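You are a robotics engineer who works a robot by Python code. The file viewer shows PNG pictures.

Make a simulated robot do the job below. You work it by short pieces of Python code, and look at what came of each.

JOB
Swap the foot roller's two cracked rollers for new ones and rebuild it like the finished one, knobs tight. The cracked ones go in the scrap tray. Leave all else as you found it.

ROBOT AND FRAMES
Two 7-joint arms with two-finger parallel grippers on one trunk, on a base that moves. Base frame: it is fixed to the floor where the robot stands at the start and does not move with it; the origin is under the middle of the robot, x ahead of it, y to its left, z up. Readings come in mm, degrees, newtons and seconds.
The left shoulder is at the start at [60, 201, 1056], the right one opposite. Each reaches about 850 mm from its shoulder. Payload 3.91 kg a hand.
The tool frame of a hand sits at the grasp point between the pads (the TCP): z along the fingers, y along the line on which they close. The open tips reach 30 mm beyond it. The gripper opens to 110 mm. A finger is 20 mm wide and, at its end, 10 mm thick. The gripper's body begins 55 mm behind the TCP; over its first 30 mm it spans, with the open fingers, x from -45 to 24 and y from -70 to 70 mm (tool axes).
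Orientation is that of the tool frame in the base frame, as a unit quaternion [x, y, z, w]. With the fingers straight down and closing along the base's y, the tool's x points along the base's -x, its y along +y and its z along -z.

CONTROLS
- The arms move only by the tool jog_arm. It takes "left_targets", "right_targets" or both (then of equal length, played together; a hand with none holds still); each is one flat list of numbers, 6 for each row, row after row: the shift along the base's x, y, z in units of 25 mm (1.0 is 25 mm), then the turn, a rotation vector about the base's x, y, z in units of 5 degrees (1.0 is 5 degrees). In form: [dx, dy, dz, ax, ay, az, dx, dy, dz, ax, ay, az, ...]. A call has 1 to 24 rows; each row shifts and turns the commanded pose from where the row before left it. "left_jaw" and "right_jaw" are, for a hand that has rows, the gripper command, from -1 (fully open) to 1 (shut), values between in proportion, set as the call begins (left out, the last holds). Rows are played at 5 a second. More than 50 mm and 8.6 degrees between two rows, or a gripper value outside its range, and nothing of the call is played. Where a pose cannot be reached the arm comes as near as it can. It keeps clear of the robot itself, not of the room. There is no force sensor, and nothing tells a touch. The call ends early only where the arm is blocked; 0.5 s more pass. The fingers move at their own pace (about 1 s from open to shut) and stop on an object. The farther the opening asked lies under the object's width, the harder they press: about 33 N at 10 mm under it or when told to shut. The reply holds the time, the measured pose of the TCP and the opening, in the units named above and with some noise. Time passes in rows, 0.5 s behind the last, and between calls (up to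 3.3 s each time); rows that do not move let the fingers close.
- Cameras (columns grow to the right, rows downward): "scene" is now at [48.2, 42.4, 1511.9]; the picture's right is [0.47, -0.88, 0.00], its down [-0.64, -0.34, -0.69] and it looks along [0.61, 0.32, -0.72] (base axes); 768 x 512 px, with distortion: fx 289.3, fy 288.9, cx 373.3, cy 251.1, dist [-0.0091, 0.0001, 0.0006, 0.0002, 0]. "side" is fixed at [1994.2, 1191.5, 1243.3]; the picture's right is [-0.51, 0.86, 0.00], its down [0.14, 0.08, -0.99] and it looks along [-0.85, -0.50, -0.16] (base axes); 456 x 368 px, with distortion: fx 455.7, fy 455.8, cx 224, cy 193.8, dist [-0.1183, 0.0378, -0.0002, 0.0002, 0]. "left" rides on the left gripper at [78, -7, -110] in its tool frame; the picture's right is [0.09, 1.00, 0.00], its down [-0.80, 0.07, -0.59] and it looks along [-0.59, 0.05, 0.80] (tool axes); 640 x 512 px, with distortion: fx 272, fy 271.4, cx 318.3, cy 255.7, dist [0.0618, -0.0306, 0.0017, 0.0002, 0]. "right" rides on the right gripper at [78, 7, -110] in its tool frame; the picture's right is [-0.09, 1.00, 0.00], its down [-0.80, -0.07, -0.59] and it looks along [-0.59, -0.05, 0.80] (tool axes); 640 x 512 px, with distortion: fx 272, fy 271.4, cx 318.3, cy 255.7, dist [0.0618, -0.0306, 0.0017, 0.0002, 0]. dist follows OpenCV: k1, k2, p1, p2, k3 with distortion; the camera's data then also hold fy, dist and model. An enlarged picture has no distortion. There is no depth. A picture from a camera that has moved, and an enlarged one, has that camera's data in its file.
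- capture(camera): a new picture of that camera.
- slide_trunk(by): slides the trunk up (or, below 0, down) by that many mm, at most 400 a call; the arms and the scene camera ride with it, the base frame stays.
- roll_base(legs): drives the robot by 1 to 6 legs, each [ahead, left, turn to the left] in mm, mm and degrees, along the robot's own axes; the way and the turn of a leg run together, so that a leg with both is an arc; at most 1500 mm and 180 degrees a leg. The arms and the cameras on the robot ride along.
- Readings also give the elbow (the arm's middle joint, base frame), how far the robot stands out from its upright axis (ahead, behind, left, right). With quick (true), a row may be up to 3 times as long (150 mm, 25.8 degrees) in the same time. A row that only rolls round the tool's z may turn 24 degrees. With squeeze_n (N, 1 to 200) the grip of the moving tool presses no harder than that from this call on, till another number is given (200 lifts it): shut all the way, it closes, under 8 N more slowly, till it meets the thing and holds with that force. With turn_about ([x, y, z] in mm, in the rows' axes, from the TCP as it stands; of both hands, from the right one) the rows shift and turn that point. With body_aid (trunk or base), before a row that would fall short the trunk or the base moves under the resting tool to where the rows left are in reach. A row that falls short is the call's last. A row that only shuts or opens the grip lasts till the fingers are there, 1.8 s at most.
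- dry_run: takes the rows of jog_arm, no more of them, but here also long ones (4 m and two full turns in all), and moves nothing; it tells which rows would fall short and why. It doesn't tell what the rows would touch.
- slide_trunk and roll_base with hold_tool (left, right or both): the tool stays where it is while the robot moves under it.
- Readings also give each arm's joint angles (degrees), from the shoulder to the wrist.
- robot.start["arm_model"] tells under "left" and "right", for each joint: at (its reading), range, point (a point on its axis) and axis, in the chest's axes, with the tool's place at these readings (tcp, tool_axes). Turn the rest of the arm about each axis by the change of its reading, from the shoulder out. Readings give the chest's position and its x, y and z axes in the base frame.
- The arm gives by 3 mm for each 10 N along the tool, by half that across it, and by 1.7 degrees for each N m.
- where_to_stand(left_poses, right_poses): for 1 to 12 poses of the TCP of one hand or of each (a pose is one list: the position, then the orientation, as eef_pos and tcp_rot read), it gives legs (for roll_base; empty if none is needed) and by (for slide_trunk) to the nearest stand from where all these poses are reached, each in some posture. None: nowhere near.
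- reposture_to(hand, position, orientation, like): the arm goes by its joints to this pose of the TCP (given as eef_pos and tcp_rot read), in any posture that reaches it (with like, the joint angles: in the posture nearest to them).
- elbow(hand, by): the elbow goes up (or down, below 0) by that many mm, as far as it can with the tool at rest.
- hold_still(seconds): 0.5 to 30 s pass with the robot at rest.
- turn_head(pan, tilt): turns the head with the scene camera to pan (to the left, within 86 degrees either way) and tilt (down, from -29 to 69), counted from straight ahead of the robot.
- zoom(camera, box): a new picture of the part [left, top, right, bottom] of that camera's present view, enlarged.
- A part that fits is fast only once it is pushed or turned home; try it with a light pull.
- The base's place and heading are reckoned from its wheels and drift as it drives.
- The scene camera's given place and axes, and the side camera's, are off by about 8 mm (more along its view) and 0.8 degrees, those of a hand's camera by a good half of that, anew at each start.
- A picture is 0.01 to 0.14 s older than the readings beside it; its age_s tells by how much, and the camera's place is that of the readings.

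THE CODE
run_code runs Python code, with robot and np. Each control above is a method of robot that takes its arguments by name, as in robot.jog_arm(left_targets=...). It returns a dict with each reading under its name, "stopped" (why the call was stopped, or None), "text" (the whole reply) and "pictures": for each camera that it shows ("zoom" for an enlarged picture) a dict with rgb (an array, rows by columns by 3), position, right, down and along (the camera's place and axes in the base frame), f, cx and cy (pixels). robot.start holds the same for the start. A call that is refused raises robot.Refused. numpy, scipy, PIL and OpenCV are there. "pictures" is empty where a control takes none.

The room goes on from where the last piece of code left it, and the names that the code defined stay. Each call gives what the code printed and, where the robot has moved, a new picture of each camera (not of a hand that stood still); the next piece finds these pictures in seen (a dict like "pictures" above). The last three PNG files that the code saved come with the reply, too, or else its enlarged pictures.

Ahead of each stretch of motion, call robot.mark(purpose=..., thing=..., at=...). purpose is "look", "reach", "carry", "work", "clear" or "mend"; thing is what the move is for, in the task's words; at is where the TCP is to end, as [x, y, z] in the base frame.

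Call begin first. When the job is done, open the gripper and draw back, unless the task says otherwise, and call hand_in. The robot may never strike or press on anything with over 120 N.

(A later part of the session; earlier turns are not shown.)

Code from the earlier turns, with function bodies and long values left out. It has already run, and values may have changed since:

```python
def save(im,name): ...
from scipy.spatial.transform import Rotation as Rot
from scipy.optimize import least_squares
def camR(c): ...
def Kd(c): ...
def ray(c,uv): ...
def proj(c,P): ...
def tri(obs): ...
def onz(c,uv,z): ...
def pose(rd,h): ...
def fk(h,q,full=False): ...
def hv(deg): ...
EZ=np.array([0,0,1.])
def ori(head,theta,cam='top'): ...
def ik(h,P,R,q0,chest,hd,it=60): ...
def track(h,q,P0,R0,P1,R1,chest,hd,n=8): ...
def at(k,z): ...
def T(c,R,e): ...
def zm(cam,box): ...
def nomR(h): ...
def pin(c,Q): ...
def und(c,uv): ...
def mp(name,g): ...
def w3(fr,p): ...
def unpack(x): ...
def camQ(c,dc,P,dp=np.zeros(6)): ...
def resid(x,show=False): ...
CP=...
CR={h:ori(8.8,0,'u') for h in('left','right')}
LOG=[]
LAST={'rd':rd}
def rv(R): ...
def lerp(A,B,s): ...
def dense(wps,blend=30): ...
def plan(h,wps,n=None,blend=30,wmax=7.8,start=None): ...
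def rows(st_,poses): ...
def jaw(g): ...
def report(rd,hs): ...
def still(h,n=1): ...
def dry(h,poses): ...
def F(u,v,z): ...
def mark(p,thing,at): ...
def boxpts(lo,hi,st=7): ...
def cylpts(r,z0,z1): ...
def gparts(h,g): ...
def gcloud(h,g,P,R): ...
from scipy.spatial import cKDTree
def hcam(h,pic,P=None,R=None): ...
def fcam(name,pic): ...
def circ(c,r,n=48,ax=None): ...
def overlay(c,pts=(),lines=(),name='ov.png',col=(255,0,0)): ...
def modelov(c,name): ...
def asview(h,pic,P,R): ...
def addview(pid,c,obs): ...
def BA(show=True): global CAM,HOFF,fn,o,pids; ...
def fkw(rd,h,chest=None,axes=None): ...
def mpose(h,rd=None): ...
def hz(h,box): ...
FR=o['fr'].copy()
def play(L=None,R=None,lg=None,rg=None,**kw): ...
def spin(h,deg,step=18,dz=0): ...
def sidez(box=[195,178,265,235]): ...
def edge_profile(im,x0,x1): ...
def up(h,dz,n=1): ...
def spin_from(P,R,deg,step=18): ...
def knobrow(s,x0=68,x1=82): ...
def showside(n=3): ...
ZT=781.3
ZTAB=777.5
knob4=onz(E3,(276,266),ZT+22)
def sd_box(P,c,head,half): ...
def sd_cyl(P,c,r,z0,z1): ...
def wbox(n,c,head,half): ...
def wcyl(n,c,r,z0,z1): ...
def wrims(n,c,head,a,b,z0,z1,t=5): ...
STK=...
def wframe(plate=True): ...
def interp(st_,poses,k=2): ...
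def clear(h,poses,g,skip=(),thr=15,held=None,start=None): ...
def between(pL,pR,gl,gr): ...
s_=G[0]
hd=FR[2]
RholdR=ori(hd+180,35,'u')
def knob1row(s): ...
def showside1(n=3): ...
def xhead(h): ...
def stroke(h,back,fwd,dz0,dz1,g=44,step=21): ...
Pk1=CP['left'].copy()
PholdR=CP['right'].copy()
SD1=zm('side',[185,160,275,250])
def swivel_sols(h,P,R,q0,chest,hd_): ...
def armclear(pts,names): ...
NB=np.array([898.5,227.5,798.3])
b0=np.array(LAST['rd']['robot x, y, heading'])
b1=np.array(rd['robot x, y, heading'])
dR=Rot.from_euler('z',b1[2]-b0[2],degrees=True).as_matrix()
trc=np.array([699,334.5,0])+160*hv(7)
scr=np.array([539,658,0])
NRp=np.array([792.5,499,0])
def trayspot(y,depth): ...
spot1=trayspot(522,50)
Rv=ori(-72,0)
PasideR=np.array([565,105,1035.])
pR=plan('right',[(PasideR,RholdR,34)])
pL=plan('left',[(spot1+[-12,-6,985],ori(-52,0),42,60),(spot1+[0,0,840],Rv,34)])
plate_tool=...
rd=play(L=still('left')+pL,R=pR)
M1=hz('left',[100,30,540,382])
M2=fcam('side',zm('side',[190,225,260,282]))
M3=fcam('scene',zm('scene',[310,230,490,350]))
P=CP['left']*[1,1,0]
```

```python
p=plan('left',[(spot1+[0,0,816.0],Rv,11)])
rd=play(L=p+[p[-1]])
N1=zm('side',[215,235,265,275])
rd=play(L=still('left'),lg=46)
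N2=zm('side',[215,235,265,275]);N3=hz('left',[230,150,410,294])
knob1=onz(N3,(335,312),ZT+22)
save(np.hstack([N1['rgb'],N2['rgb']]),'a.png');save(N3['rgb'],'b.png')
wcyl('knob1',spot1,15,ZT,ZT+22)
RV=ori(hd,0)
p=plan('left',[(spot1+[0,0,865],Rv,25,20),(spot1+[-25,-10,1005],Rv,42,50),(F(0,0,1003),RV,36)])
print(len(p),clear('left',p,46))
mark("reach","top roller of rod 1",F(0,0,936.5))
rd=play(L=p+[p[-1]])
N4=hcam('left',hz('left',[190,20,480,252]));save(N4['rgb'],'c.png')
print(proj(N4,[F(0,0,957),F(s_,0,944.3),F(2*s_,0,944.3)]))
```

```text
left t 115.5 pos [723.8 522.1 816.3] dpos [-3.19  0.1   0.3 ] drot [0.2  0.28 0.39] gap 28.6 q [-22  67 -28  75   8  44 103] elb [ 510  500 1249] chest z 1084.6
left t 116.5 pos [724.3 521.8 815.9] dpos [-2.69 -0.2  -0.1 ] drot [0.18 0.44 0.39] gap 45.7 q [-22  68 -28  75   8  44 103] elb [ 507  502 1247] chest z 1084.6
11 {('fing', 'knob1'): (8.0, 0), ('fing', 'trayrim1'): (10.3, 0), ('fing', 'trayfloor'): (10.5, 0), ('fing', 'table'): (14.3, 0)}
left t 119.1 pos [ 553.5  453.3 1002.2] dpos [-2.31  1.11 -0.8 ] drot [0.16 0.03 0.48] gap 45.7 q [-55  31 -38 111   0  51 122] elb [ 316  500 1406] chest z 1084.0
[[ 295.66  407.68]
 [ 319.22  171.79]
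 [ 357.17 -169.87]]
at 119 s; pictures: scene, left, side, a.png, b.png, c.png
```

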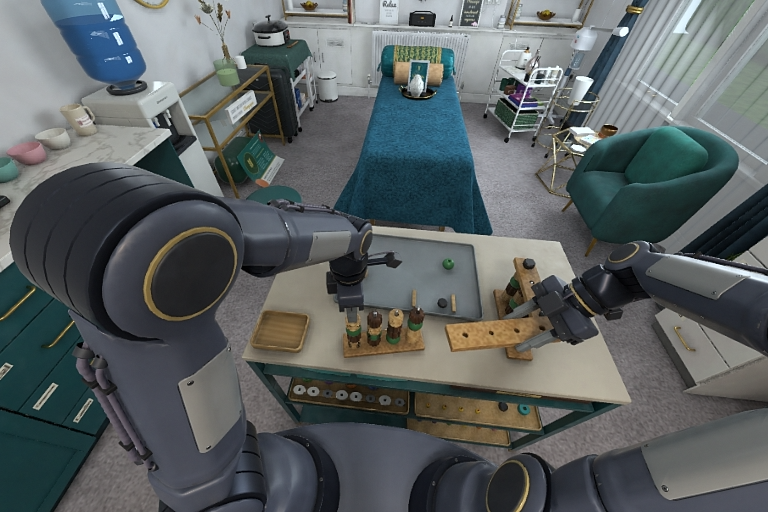

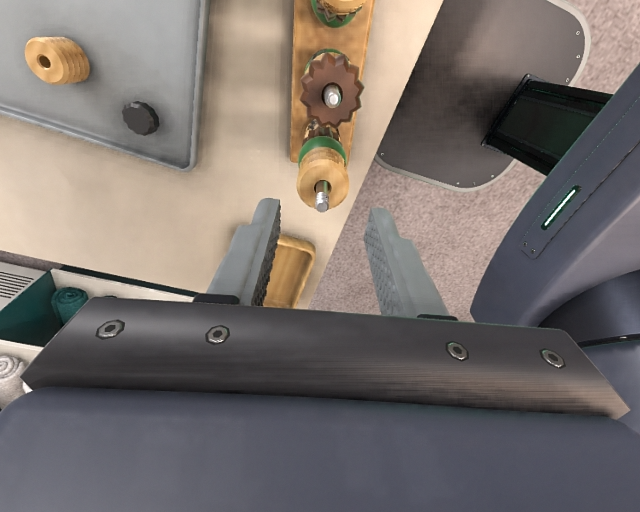

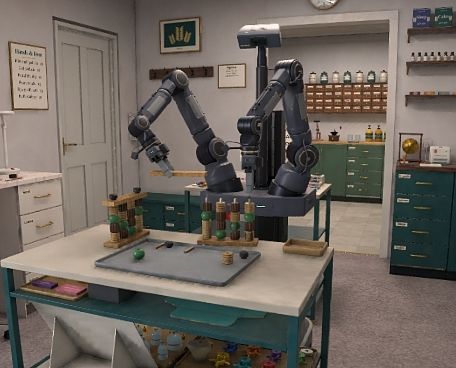

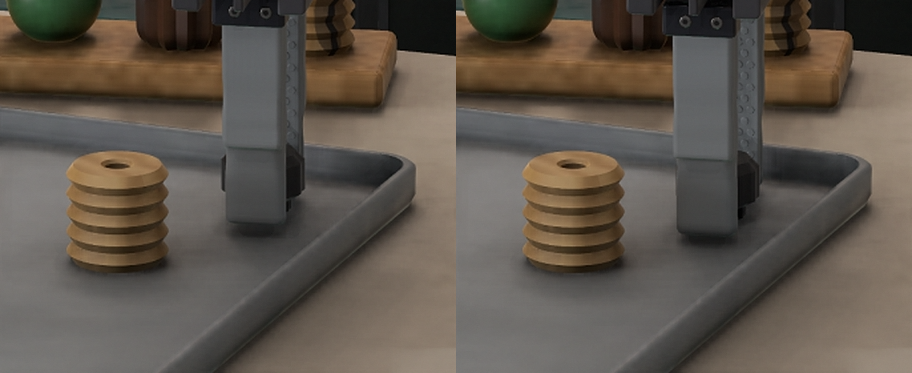

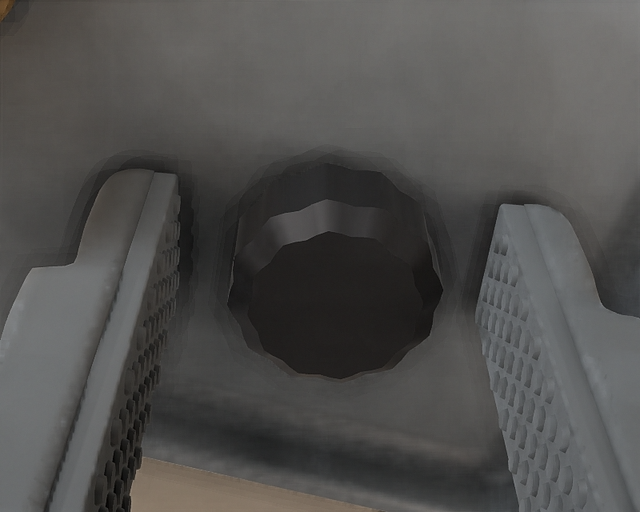

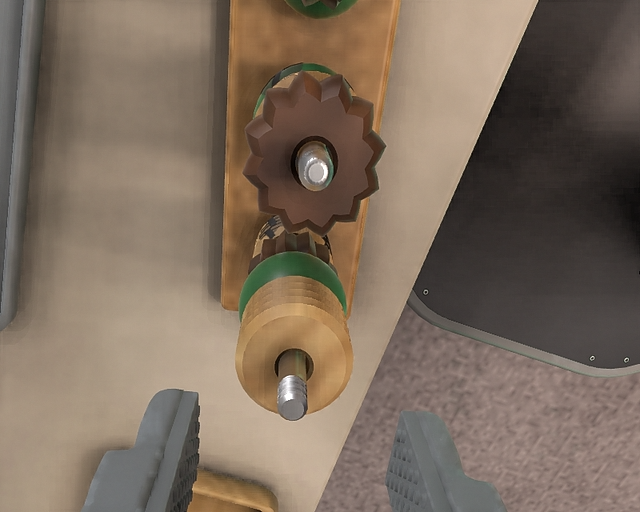

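```python
def onaxis(c,uv,A):
    o_,v=ray(c,uv);t=((A-o_)[:2]@v[:2])/(v[:2]@v[:2]);return o_+t*v
def uvz(P): d=np.array(P)-F(0,0,0);return np.array([d@hv(FR[2]),d@hv(FR[2]+90),d[2]])
t1=onz(N4,(292,408),957);t2=onz(N4,(316.5,172),944.3)
print(uvz(t1),uvz(t2),'top of a',onaxis(N4,(293.5,365),t1))
SDc=fcam('side',SD1)
for uv,k in[((764-456,145.5),0),((764-456,178),0),((704-456,162),1),((646-456,158),2),((587-456,142),3),((764-456,330),0)]: print(onaxis(SDc,uv,F(k*s_,0,0)))
OFF=np.r_[((t1+t2)/2-F(s_/2,0,0))[:2],0];print(OFF)
p=plan('left',[(F(0,0,936.5)+OFF,RV,18)]);print(clear('left',p,46))
rd=play(L=p+[p[-1]])
O1=hcam('left',hz('left',[190,60,480,292]))
P=CP['left']*[1,1,0]
overlay(O1,[P+[0,0,957],F(s_,0,944.3)+OFF],[circ(P+[0,0,928.5],14),circ(P+[0,0,957],2.5)],'a.png');
```

```text
[ -0.18   0.93 957.  ] [ 51.93   0.6  944.3 ] top of a [556.18 452.46 929.07]
[555.75 452.32 958.58]
[555.69 452.44 930.12]
[574.   403.45 942.76]
[591.68 355.54 944.91]
[610.01 306.52 957.75]
[555.41 452.97 794.74]
[0.67 0.4  0.  ]
{('fing', 's1_3'): (5.2, 4), ('fing', 's1_2'): (12.4, 4)}
left t 120.7 pos [552.8 451.4 936.1] dpos [-3.68 -1.19 -0.4 ] drot [0.13 0.19 0.48] gap 45.7 q [-50  40 -35 115   4  39 119] elb [ 358  482 1386] chest z 1084.0
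at 121 s; pictures: scene, left, side, a.png
```

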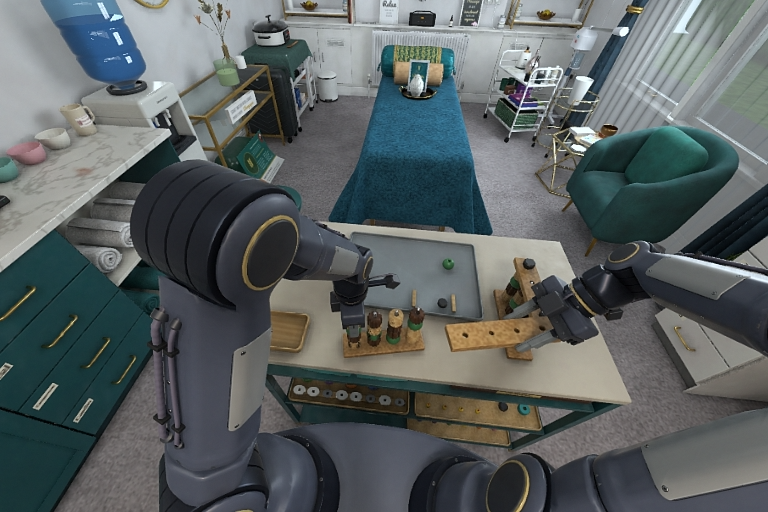

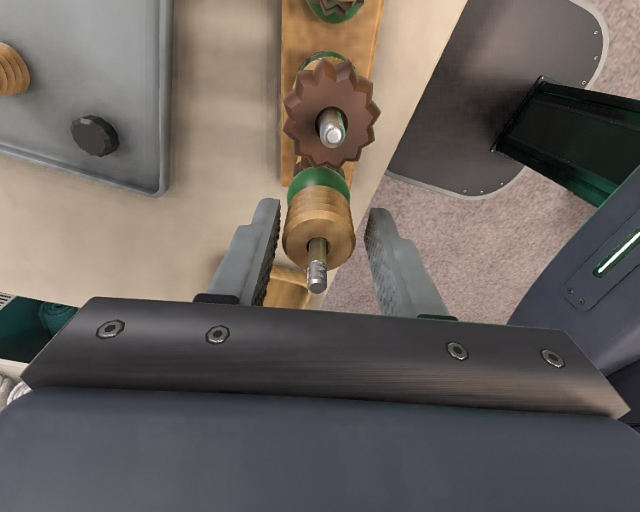

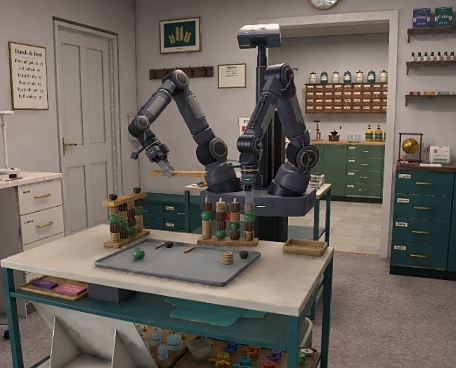

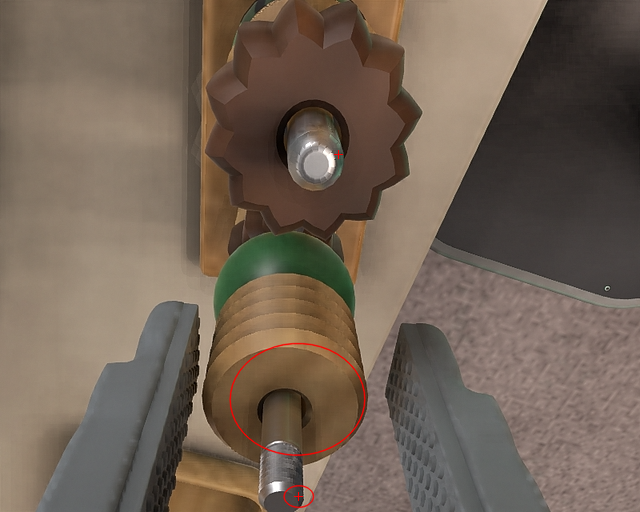

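```python
print(uvz(onz(O1,(282,501),957)),uvz(onz(O1,(317,161),944.3)))
rd=robot.hold_still(seconds=1.0);LAST['rd']=LAST['left']=LAST['right']=rd;report(rd,['left'])
print(LOG[-1][1]['left_joint angles'],rd['left_joint angles'],LOG[-1][1]['left_elbow'],rd['left_elbow'])
O2=hcam('left',hz('left',[190,60,480,292]))
overlay(O2,[P+[0,0,957],F(s_,0,944.3)+OFF],[circ(P+[0,0,928.5],14),circ(P+[0,0,957],2.5)],'a.png');
```

```text
[ -1.53   3.44 957.  ] [ 50.73   3.45 944.3 ]
left t 121.7 pos [553.  451.4 936.4] dpos [-3.48 -1.19 -0.1 ] drot [0.13 0.19 0.48] gap 45.7 q [-50  40 -35 115   4  39 119] elb [ 362  477 1388] chest z 1084.0
[-49.6, 39.5, -34.7, 114.6, 3.7, 38.6, 119.0] [-49.6, 39.5, -34.7, 114.6, 3.7, 38.6, 119.0] [358.3, 481.7, 1385.8] [361.9, 476.9, 1387.6]
at 122 s; pictures: scene, side, a.png
```

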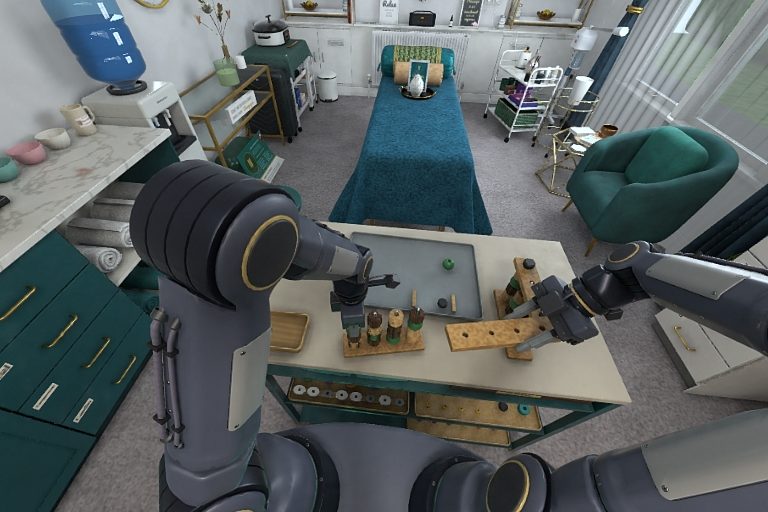

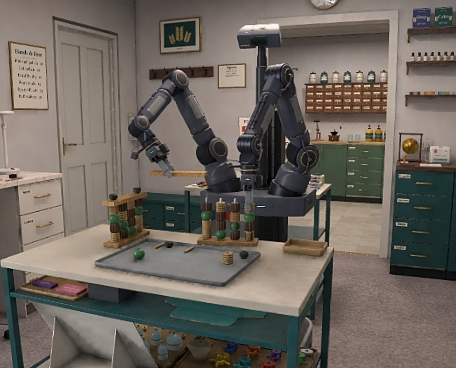

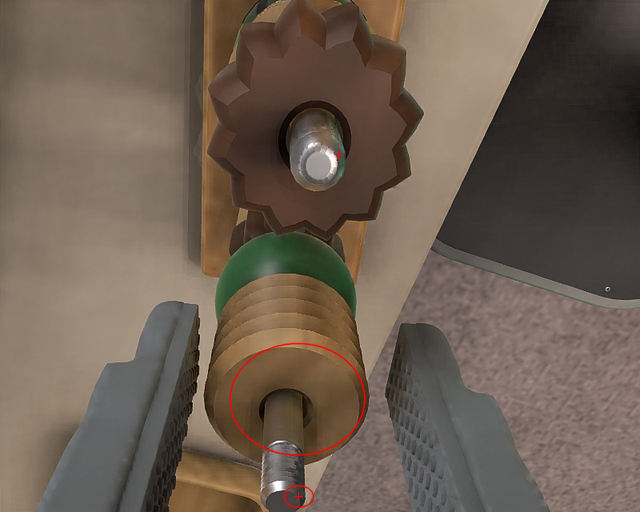

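```python
def dvec(u,v,z=0): return hv(FR[2])*u+hv(FR[2]+90)*v+EZ*z
def step(h,d,n=1,**kw):
    p=plan(h,[(CP[h]+d,CR[h])],n=n);return play(**{'L' if h=='left' else 'R':p},**kw)
rd=step('left',dvec(-1.0,2.2))
O2=hcam('left',hz('left',[190,60,480,292]));P=CP['left']*[1,1,0]
overlay(O2,[P+[0,0,957],P+dvec(s_,0,944.3)],[circ(P+[0,0,928.5],14),circ(P+[0,0,957],2.5)],'a.png');print(uvz(CP['left']))
```

```text
left t 122.2 pos [556.5 453.5 937.5] dpos [-1.7 -0.8  1. ] drot [0.13 0.19 0.48] gap 45.7 q [-49  40 -35 114   4  39 119] elb [ 360  483 1384] chest z 1084.0
[ -1.14   2.97 936.5 ]
at 122 s; pictures: scene, side, a.png
```

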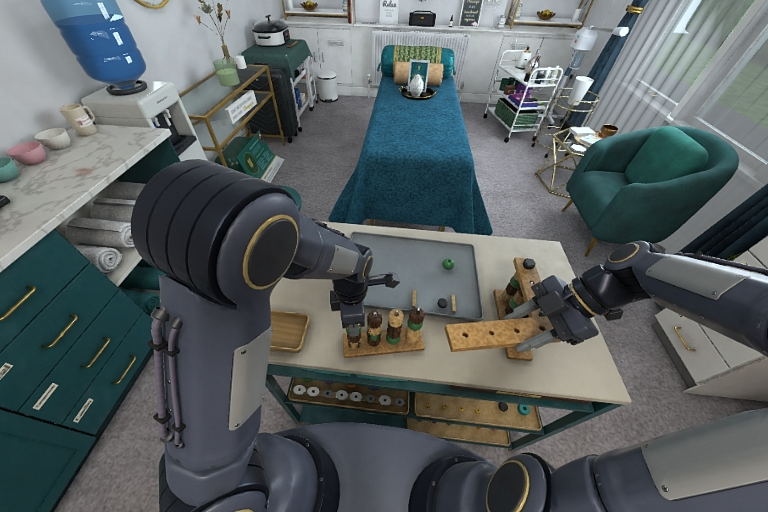

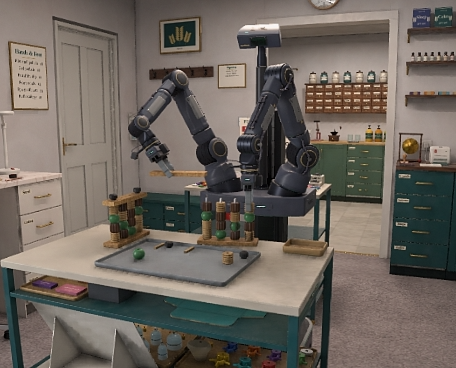

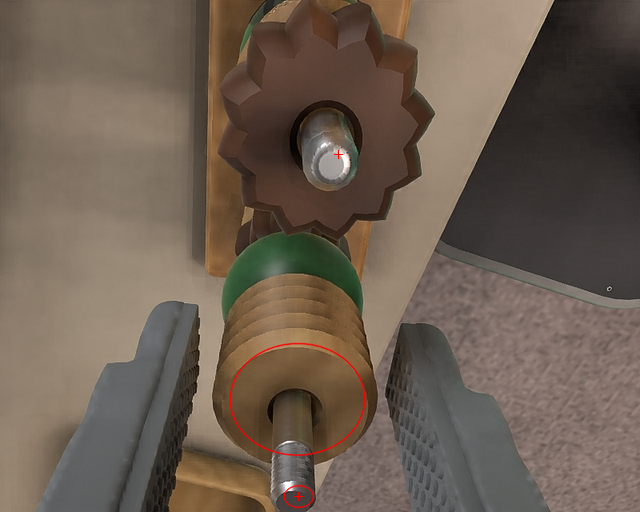

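```python
HB=[230,150,410,294]
REF={}
def sideF(): return zm('side',[185,175,275,250])
mark("carry","ribbed top roller of rod 1, to the work tray",trayspot(465,52)+[0,0,823])
rd=play(L=still('left'),lg=0)
REF['a']=dict(P=CP['left'].copy(),R=CR['left'].copy(),on=hcam('left',hz('left',[190,60,480,292])))
SPOT=dict(a=trayspot(465,52),d=trayspot(421,52),e=trayspot(377,52))
P0=CP['left'].copy()
p=plan('left',[(P0+[0,0,88],RV,17,12),(SPOT['a']+[0,0,1010],RV,42,60),(SPOT['a']+[0,0,845],RV,36)])
heldV=cylpts(17,8,42)
STK[1]=STK[1][:3];wframe(False)
print(len(p),clear('left',p,34,held=heldV,skip=('rod1',)),clear('left',p[6:],34,held=heldV,start=p[5]))
rd=play(L=p)
REF['a']['air']=hcam('left',hz('left',HB));Q2=sideF();Q3=hcam('left',hz('left',[100,30,540,382]))
save(np.hstack([REF['a']['on']['rgb'],REF['a']['air']['rgb']]),'a.png');save(Q2['rgb'],'b.png')
```

```text
left t 123.2 pos [556.2 453.7 937.3] dpos [-2.  -0.6  0.8] drot [0.2  0.28 0.48] gap 33.5 q [-49  40 -35 114   4  39 119] elb [ 361  478 1386] chest z 1084.0
15 {('held', 's1_2'): (4.0, 0)} {}
left t 127.2 pos [735.3 464.6 844. ] dpos [-0.38 -0.4  -1.  ] drot [0.2  0.28 0.48] gap 33.5 q [-29  68 -30  72  10  49 111] elb [ 494  463 1258] chest z 1085.2
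at 127 s; pictures: scene, left, side, a.png, b.png
```

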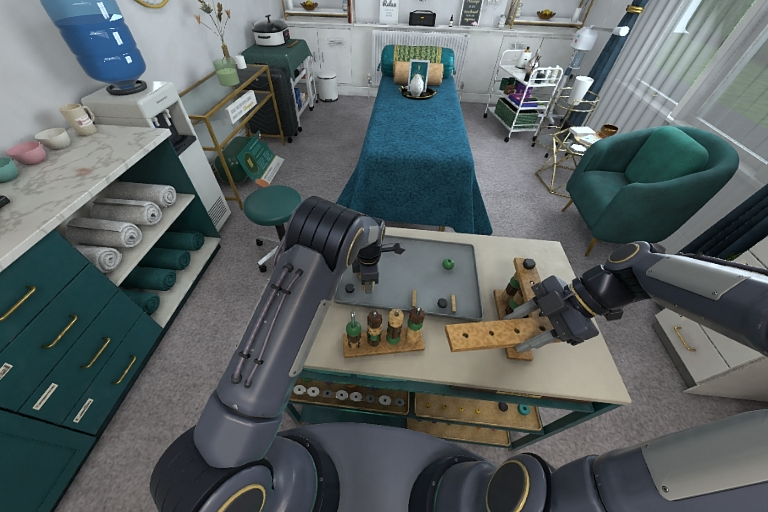

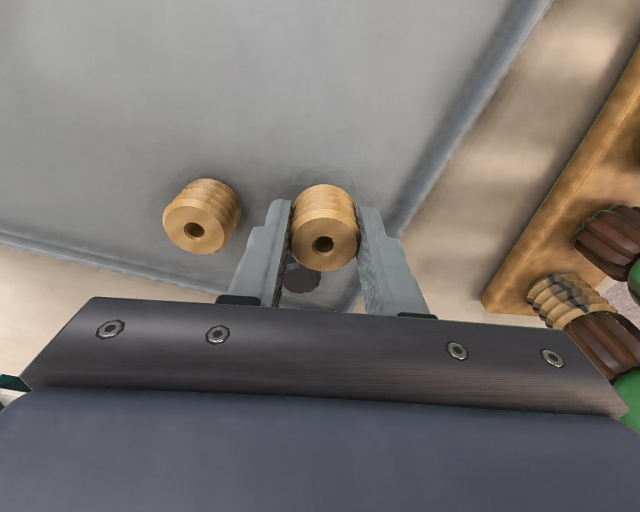

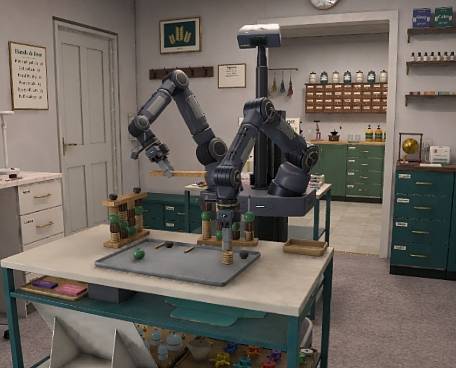

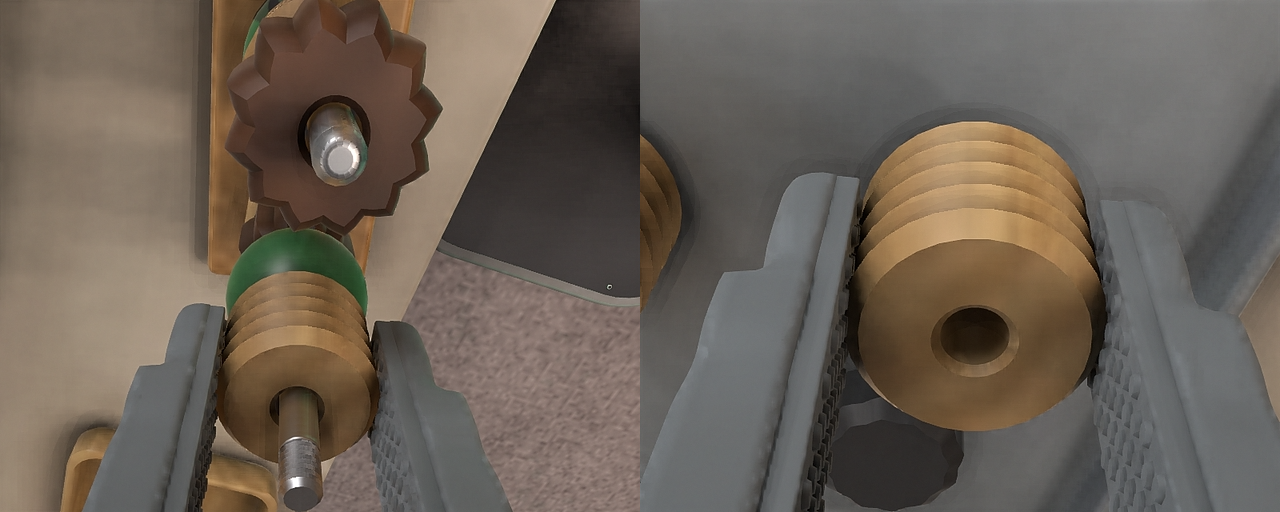

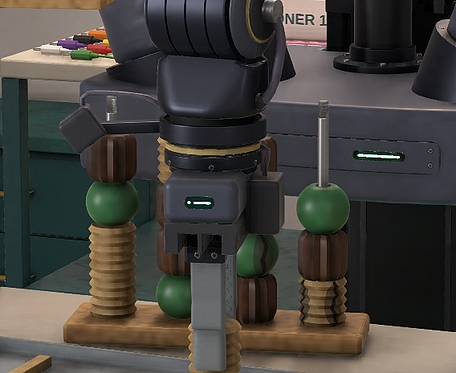

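```python
def put_vertical(name,z=None,g=48):
    p=plan('left',[(SPOT[name]+[0,0,z or ZT+41.6],RV,11)])
    play(L=p+[p[-1]]);A=hz('left',HB)
    play(L=still('left'),lg=g);B=hcam('left',hz('left',HB))
    REF[name]['park']=(CP['left'].copy(),CR['left'].copy());REF[name]['parkpic']=B
    wcyl('p_'+name,SPOT[name],17.7,ZT,ZT+34)
    return np.hstack([A['rgb'],B['rgb']])
save(put_vertical('a'),'a.png')
mark("reach","dark top roller of rod 2",F(s_,0,936.5))
S=SPOT['a']
p=plan('left',[(S+[0,0,870],RV,25,20),(S+[-25,-8,995],RV,42,50),(F(s_,1,993),RV,36)])
print(len(p),clear('left',p,48))
rd=play(L=p)
N4=hcam('left',hz('left',[190,20,480,292]));P=CP['left']*[1,1,0]
overlay(N4,[P+[0,0,944.3],P+dvec(s_,0,944.3),P+dvec(-s_,0,957)],[],'b.png')
print(proj(N4,[P+[0,0,944.3],P+dvec(s_,0,944.3),P+dvec(-s_,0,957)]))
```

```text
left t 128.2 pos [733.2 465.  823.6] dpos [-2.48  0.    0.7 ] drot [0.2  0.28 0.48] gap 33.5 q [-28  70 -29  72  11  47 110] elb [ 506  462 1245] chest z 1085.2
left t 129.0 pos [733.  465.3 824. ] dpos [-2.68  0.3   1.1 ] drot [-0.12  0.22  0.32] gap 47.7 q [-28  70 -29  72  11  47 110] elb [ 506  464 1246] chest z 1085.2
10 {('fing', 'p_a'): (6.3, 0), ('fing', 'trayrim1'): (12.6, 0), ('fing', 'newrib'): (14.0, 0)}
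left t 131.4 pos [573.9 402.6 995.7] dpos [-1.03 -1.2   2.7 ] drot [-0.09  0.07  0.32] gap 47.7 q [-57  38 -35 105   4  52 126] elb [ 336  470 1395] chest z 1083.3
[[299.12 343.38]
 [320.89 151.22]
 [283.87 496.62]]
at 131 s; pictures: scene, left, side, a.png, b.png
```

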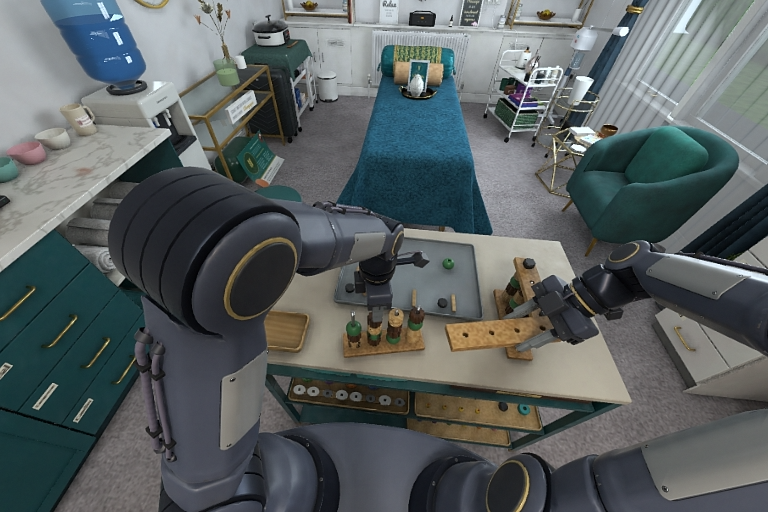

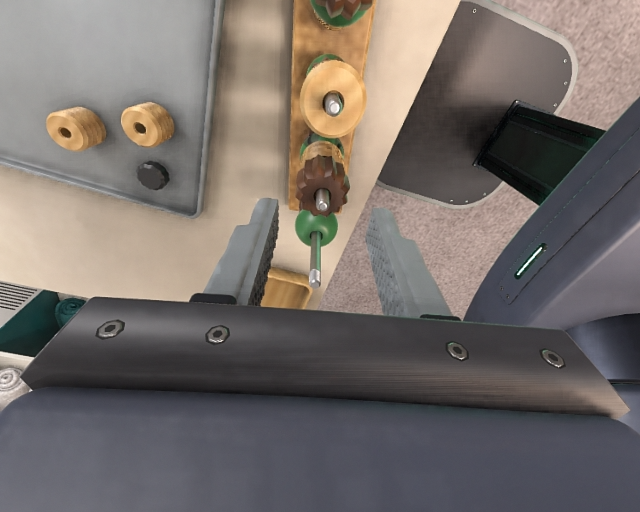

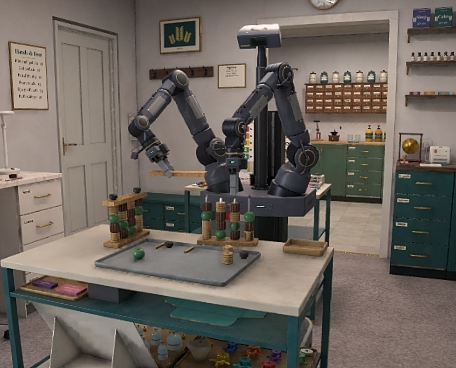

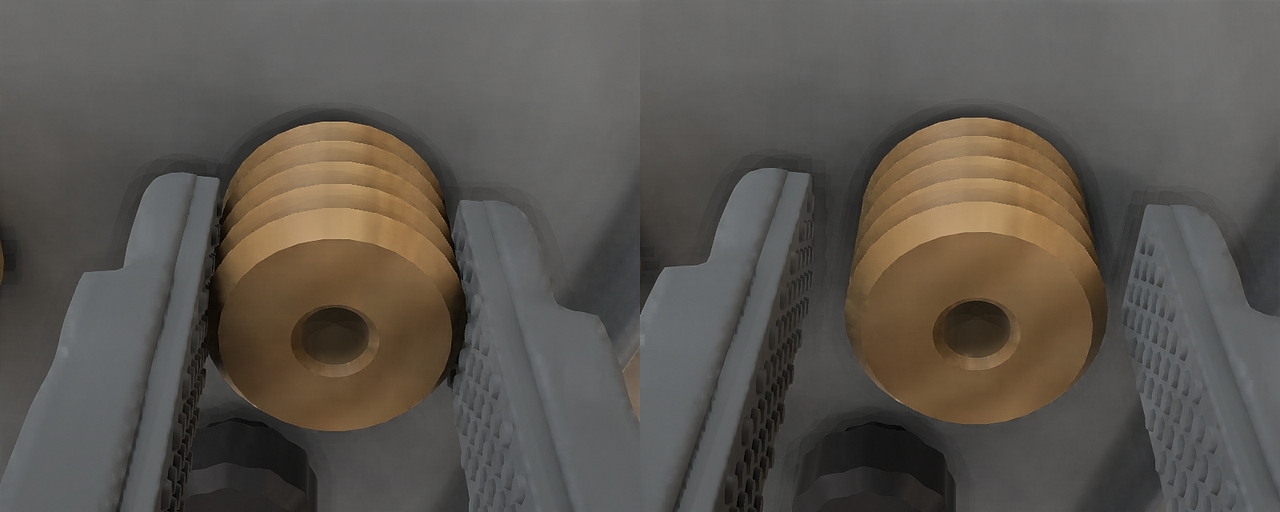

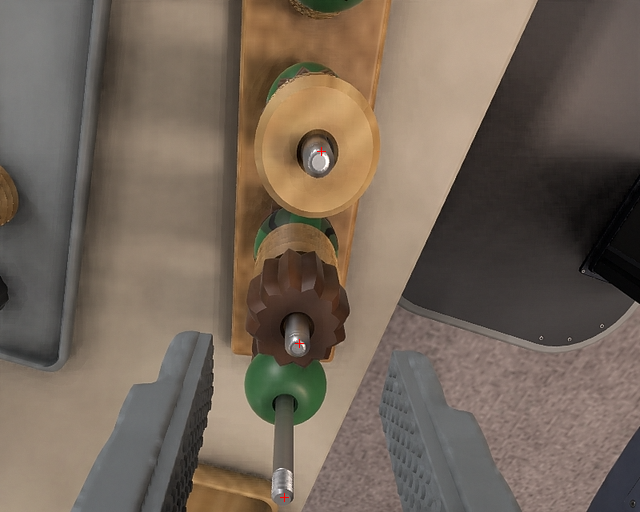

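```python
TIPZ={1:957,2:944.3,3:944.3,4:957}
def locate(c,obs,k,fixz=0.7):
    """where rod k's axis is, in the commanded frame of picture c; obs {rod:(u,v)}"""
    def res(d):
        r=[(proj(c,F((j-1)*s_,0,TIPZ[j])+d[:3]+dvec(0,(j-k)*s_*np.radians(d[3])))[0]-uv)/1.0 for j,uv in obs.items()]
        return np.r_[np.ravel(r),d[2]/fixz,d[3]/0.5]
    s=least_squares(res,np.zeros(4));A=F((k-1)*s_,0,0)+s.x[:3]
    print('rod',k,'at uvz',uvz(A),'yaw',s.x[3].round(2),'res',np.abs(s.fun).max().round(1));return A
A=locate(N4,{1:(283,498),2:(297.5,348),3:(319.5,161)},2)
p=plan('left',[(A*[1,1,0]+dvec(-0.5,1.8,936.5),RV,18)]);print(clear('left',p,48))
rd=play(L=p)
def topcheck(k,name='a.png',box=[190,60,480,292],ztop=None):
    c=hcam('left',hz('left',box));P=CP['left']*[1,1,0]
    pts=[P+dvec((j-k)*s_,0,TIPZ[j]) for j in range(1,5)]
    print({j+1:proj(c,q)[0].round(1).tolist() for j,q in enumerate(pts)})
    overlay(c,pts,[circ(P+[0,0,ztop or CP['left'][2]-8],14)],name);return c
O2=topcheck(2)
```

```text
rod 2 at uvz [49.86  1.15 -1.02] yaw -0.09 res 1.5
{('fing', 's2_3'): (3.4, 4), ('fing', 's2_2'): (12.7, 4)}
left t 132.9 pos [571.8 406.4 937.2] dpos [-4.03 -0.58  0.7 ] drot [-0.12  0.22  0.48] gap 47.7 q [-52  44 -32 109   6  42 123] elb [ 368  451 1375] chest z 1083.3
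{1: [273.5, 667.7], 2: [297.6, 449.8], 3: [337.6, 154.0], 4: [457.6, -607.6]}
at 133 s; pictures: scene, left, side, a.png
```

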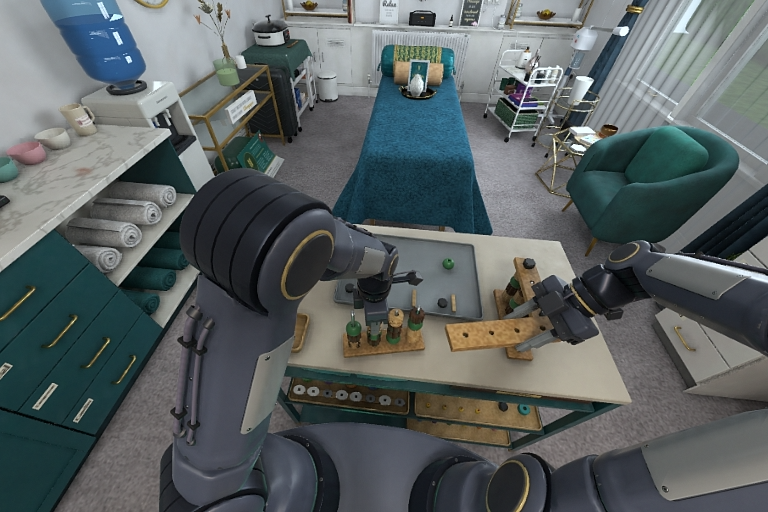

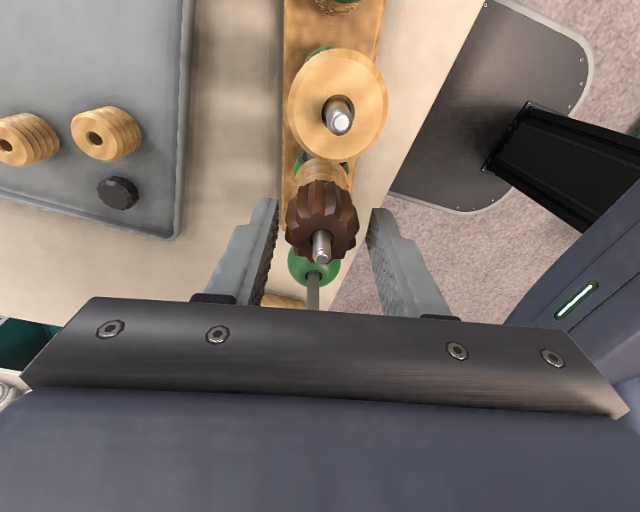

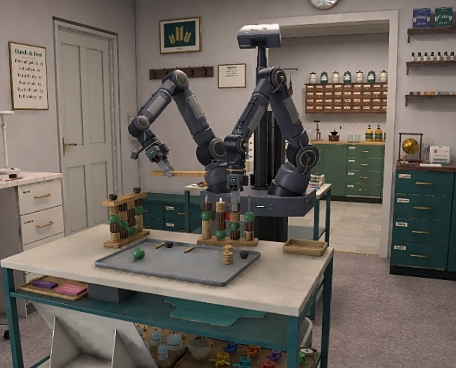

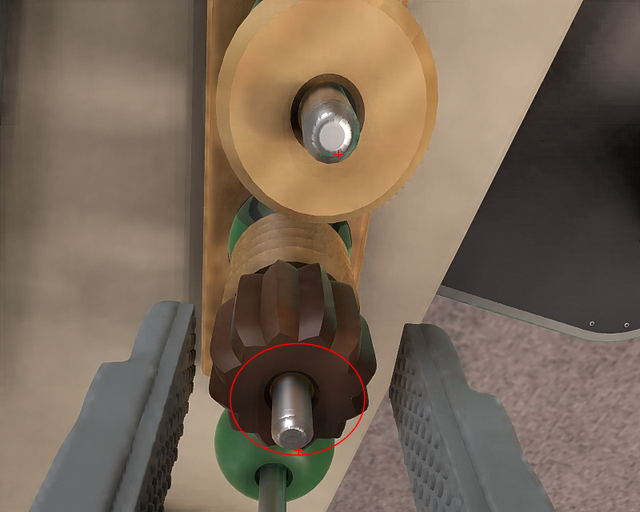

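```python
A=locate(O2,{2:(292,438),3:(332,134)},2);print('hand',uvz(CP['left']))
def take_vertical(name,k,ztop):
    play(L=still('left'),lg=0)
    REF[name]=dict(P=CP['left'].copy(),on=hcam('left',hz('left',[190,60,480,292])))
    P0=CP['left'].copy();S=SPOT[name]
    STK[k]=STK[k][:-1];wframe(False)
    p=plan('left',[(P0*[1,1,0]+[0,0,ztop],RV,17,12),(S+[0,0,ztop-15],RV,42,60),(S+[0,0,848],RV,36,10),(S+[0,0,ZT+40.8],RV,10)])
    print(len(p),clear('left',p,36,held=heldV,skip=('rod%d'%k,'trayfloor','table')))
    play(L=p+[p[-1]]);A=hz('left',HB)
    play(L=still('left'),lg=48);B=hcam('left',hz('left',HB))
    REF[name]['park']=(CP['left'].copy(),CR['left'].copy());REF[name]['parkpic']=B
    wcyl('p_'+name,S,17.7,ZT,ZT+34)
    return np.hstack([A['rgb'],B['rgb']])
mark("carry","dark top roller of rod 2, to the work tray",SPOT['d']+[0,0,822])
save(take_vertical('d',2,1014),'a.png')
mark("reach","ribbed roller of rod 2",F(s_,0,902.5))
S=SPOT['d']
p=plan('left',[(S+[0,0,870],RV,25,20),(S+[-25,-4,995],RV,42,50),(F(s_,2,990),RV,36)])
print(len(p),clear('left',p,48))
rd=play(L=p)
N4=topcheck(2,'b.png',[190,20,480,292])
```

```text
rod 2 at uvz [51.72  4.21 -0.33] yaw -0.19 res 0.5
hand [ 49.36   2.95 936.5 ]
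left t 133.9 pos [571.9 406.  937.7] dpos [-3.93 -0.98  1.2 ] drot [-0.12  0.22  0.48] gap 35.1 q [-52  44 -32 108   6  42 123] elb [ 370  450 1375] chest z 1083.3
16 {('held', 's2_2'): (4.0, 0), ('held', 'p_a'): (9.7, 15), ('held', 's1_2'): (14.1, 0)}
left t 137.4 pos [737.9 420.4 822. ] dpos [-2.95 -0.6  -0.1 ] drot [-0.06  0.32  0.23] gap 35.1 q [-32  73 -28  69  11  49 115] elb [ 504  440 1234] chest z 1083.4
left t 138.2 pos [737.7 421.3 820.4] dpos [-3.15  0.3  -1.7 ] drot [-0.06  0.32  0.23] gap 48.2 q [-32  73 -28  69  11  49 115] elb [ 504  438 1233] chest z 1083.7
10 {('fing', 'p_d'): (6.2, 1), ('fing', 'trayrim1'): (12.0, 0)}
left t 140.7 pos [572.9 404.3 989.2] dpos [-2.97  0.15 -0.8 ] drot [-0.06  0.32  0.23] gap 48.2 q [-57  39 -36 105   5  51 124] elb [ 336  463 1392] chest z 1083.8
{1: [283.7, 502.6], 2: [299.2, 347.8], 3: [321.4, 153.1], 4: [365.7, -195.4]}
at 141 s; pictures: scene, left, side, a.png, b.png
```

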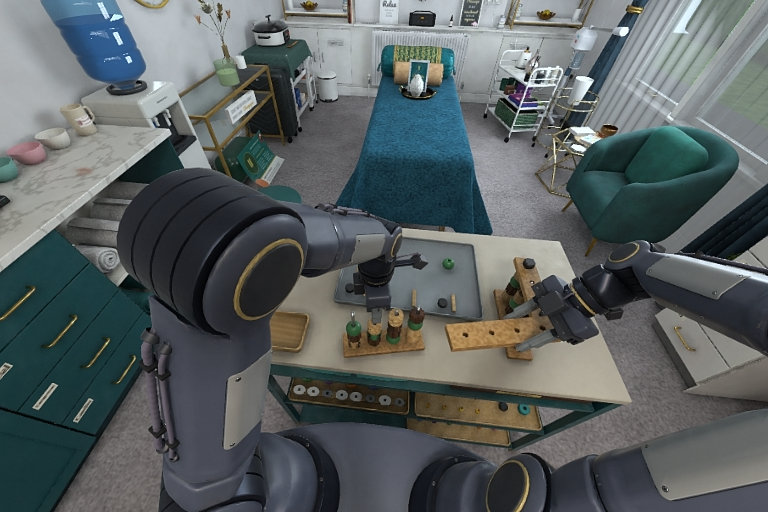

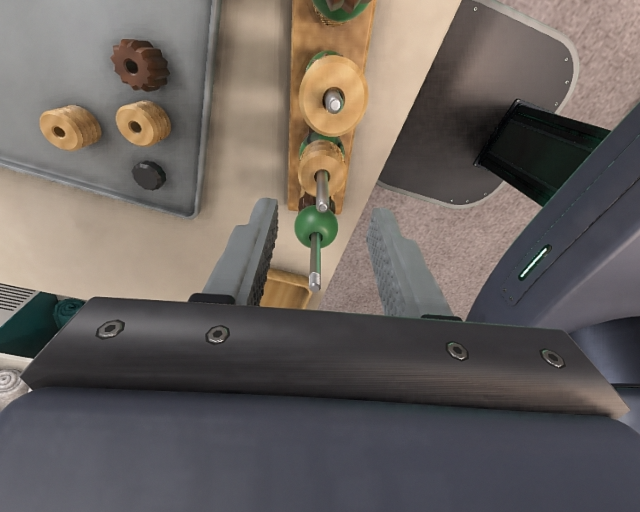

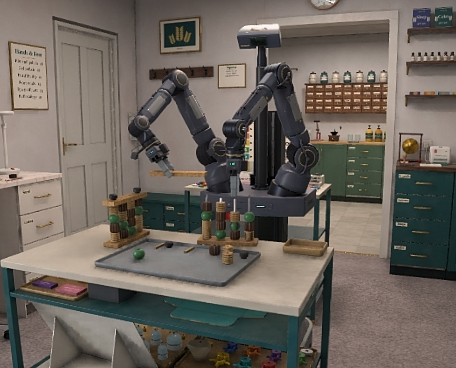

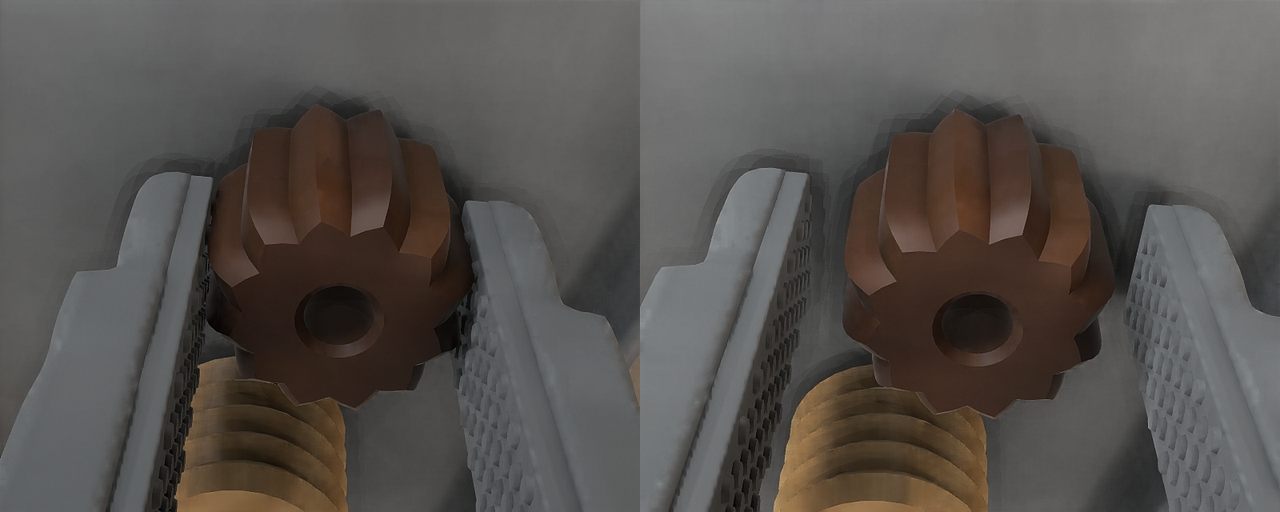

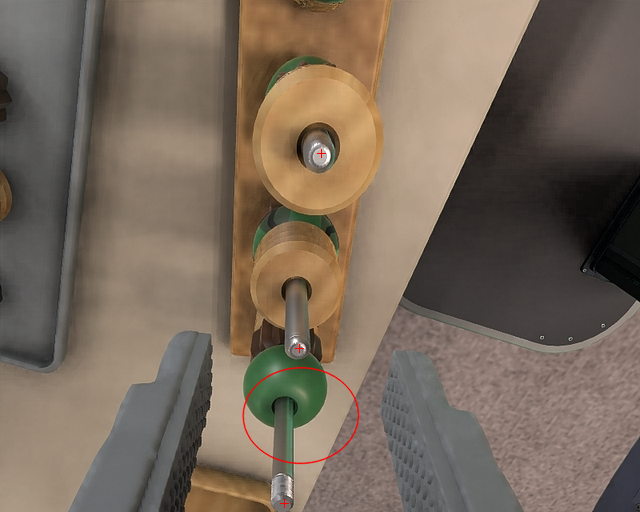

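```python
A=locate(N4,{1:(281.5,506),2:(297.5,350),3:(321,155.5)},2)
p=plan('left',[(A*[1,1,0]+dvec(0.3,1.5,904),RV,18)]);print(clear('left',p,48))
rd=play(L=p)
O2=topcheck(2,'a.png',[190,60,480,312],894.5);save(sideF()['rgb'],'b.png')
```

```text
rod 2 at uvz [51.55  2.39  0.74] yaw -0.29 res 1.1
{('fing', 's2_2'): (3.1, 5), ('body', 'rod1'): (3.6, 5), ('fing', 's2_1'): (13.5, 5), ('body', 'rod2'): (14.7, 5)}
left t 142.3 pos [575.2 404.1 903. ] dpos [-2.38 -0.88 -1.  ] drot [0.01 0.41 0.32] gap 48.2 q [-50  49 -31 108   9  37 120] elb [ 393  440 1359] chest z 1083.8
{1: [273.5, 766.1], 2: [301.3, 542.6], 3: [355.8, 216.7], 4: [696.3, -1428.6]}
at 142 s; pictures: scene, left, side, a.png, b.png
```

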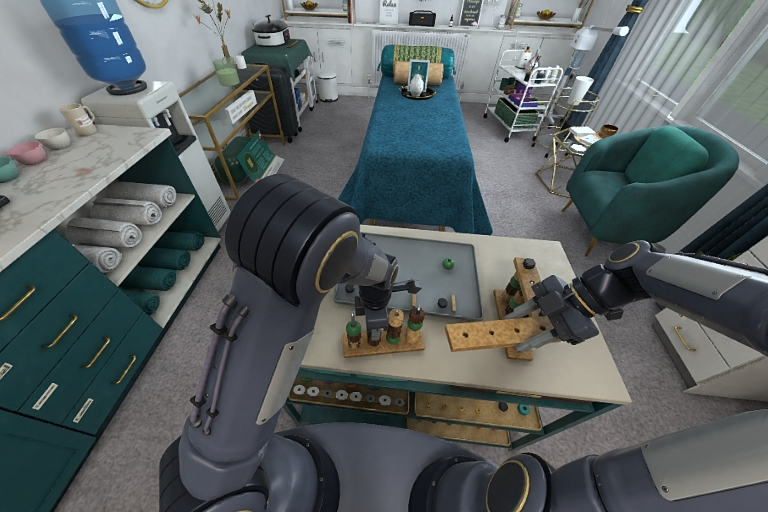

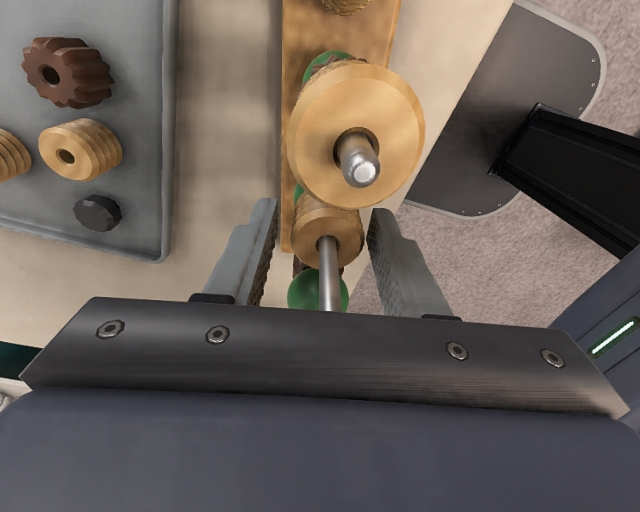

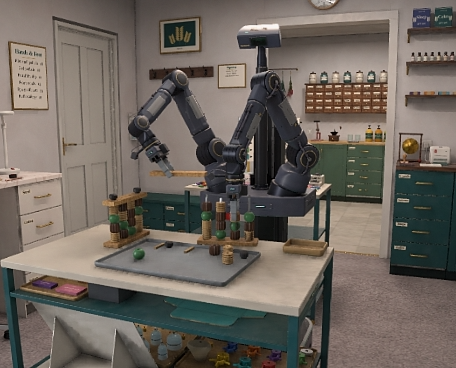

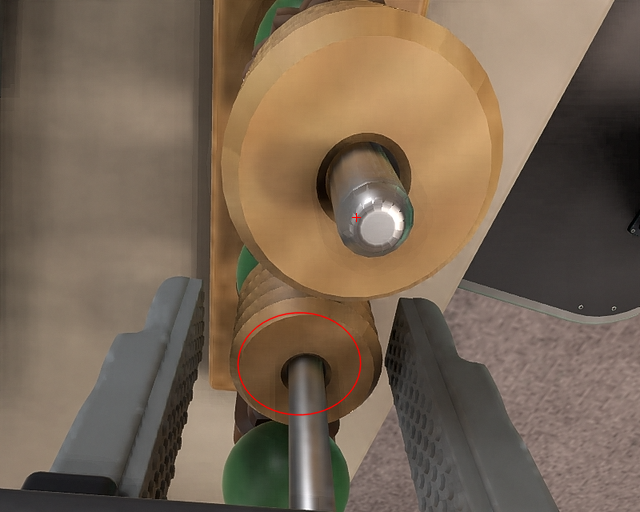

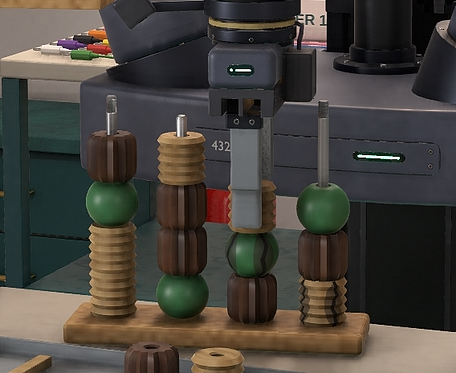

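```python
rd=step('left',dvec(-0.5,-1.6))
def take_vertical(name,k,ztop,zput):
    play(L=still('left'),lg=0)
    REF[name]=dict(P=CP['left'].copy(),on=hcam('left',hz('left',[190,60,480,292])))
    P0=CP['left'].copy();S=SPOT[name]
    STK[k]=STK[k][:-1];wframe(False)
    p=plan('left',[(P0*[1,1,0]+[0,0,ztop],RV,18,12),(S+[0,0,ztop-15],RV,42,60),(S+[0,0,848],RV,36,10),(S+[0,0,zput],RV,10)])
    print(len(p),clear('left',p,36,held=heldV,skip=('rod%d'%k,'trayfloor','table')))
    play(L=p+[p[-1]]);A=hz('left',HB)
    play(L=still('left'),lg=48);B=hcam('left',hz('left',HB))
    REF[name]['park']=(CP['left'].copy(),CR['left'].copy());REF[name]['parkpic']=B
    wcyl('p_'+name,S,17.7,ZT,ZT+34)
    return np.hstack([A['rgb'],B['rgb']])
mark("carry","ribbed roller of rod 2, to the work tray",SPOT['e']+[0,0,822])
save(take_vertical('e',2,1012,ZT+41.6),'a.png');save(REF['e']['on']['rgb'],'b.png')
```

```text
left t 142.8 pos [574.5 406.  903.4] dpos [-1.41  1.11 -0.6 ] drot [0.04 0.25 0.23] gap 48.2 q [-50  49 -31 109   9  37 120] elb [ 386  439 1362] chest z 1083.8
left t 144.4 pos [574.9 406.  903.3] dpos [-1.01  1.11 -0.7 ] drot [0.07 0.09 0.32] gap 33.5 q [-50  49 -32 109   9  36 121] elb [ 389  438 1360] chest z 1083.8
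17 {('held', 's2_1'): (5.9, 0), ('body', 'rod1'): (6.8, 0), ('held', 'p_d'): (9.7, 16)}
left t 148.1 pos [743.3 376.3 823.6] dpos [-2.71 -0.7   0.7 ] drot [0.07 0.09 0.32] gap 33.5 q [-35  76 -28  64  11  51 120] elb [ 502  416 1226] chest z 1086.2
left t 149.1 pos [742.9 375.8 820.8] dpos [-3.11 -1.2  -2.1 ] drot [0.13 0.19 0.32] gap 47.4 q [-35  77 -28  64  11  51 120] elb [ 503  415 1222] chest z 1086.0
at 149 s; pictures: scene, left, side, a.png, b.png
```

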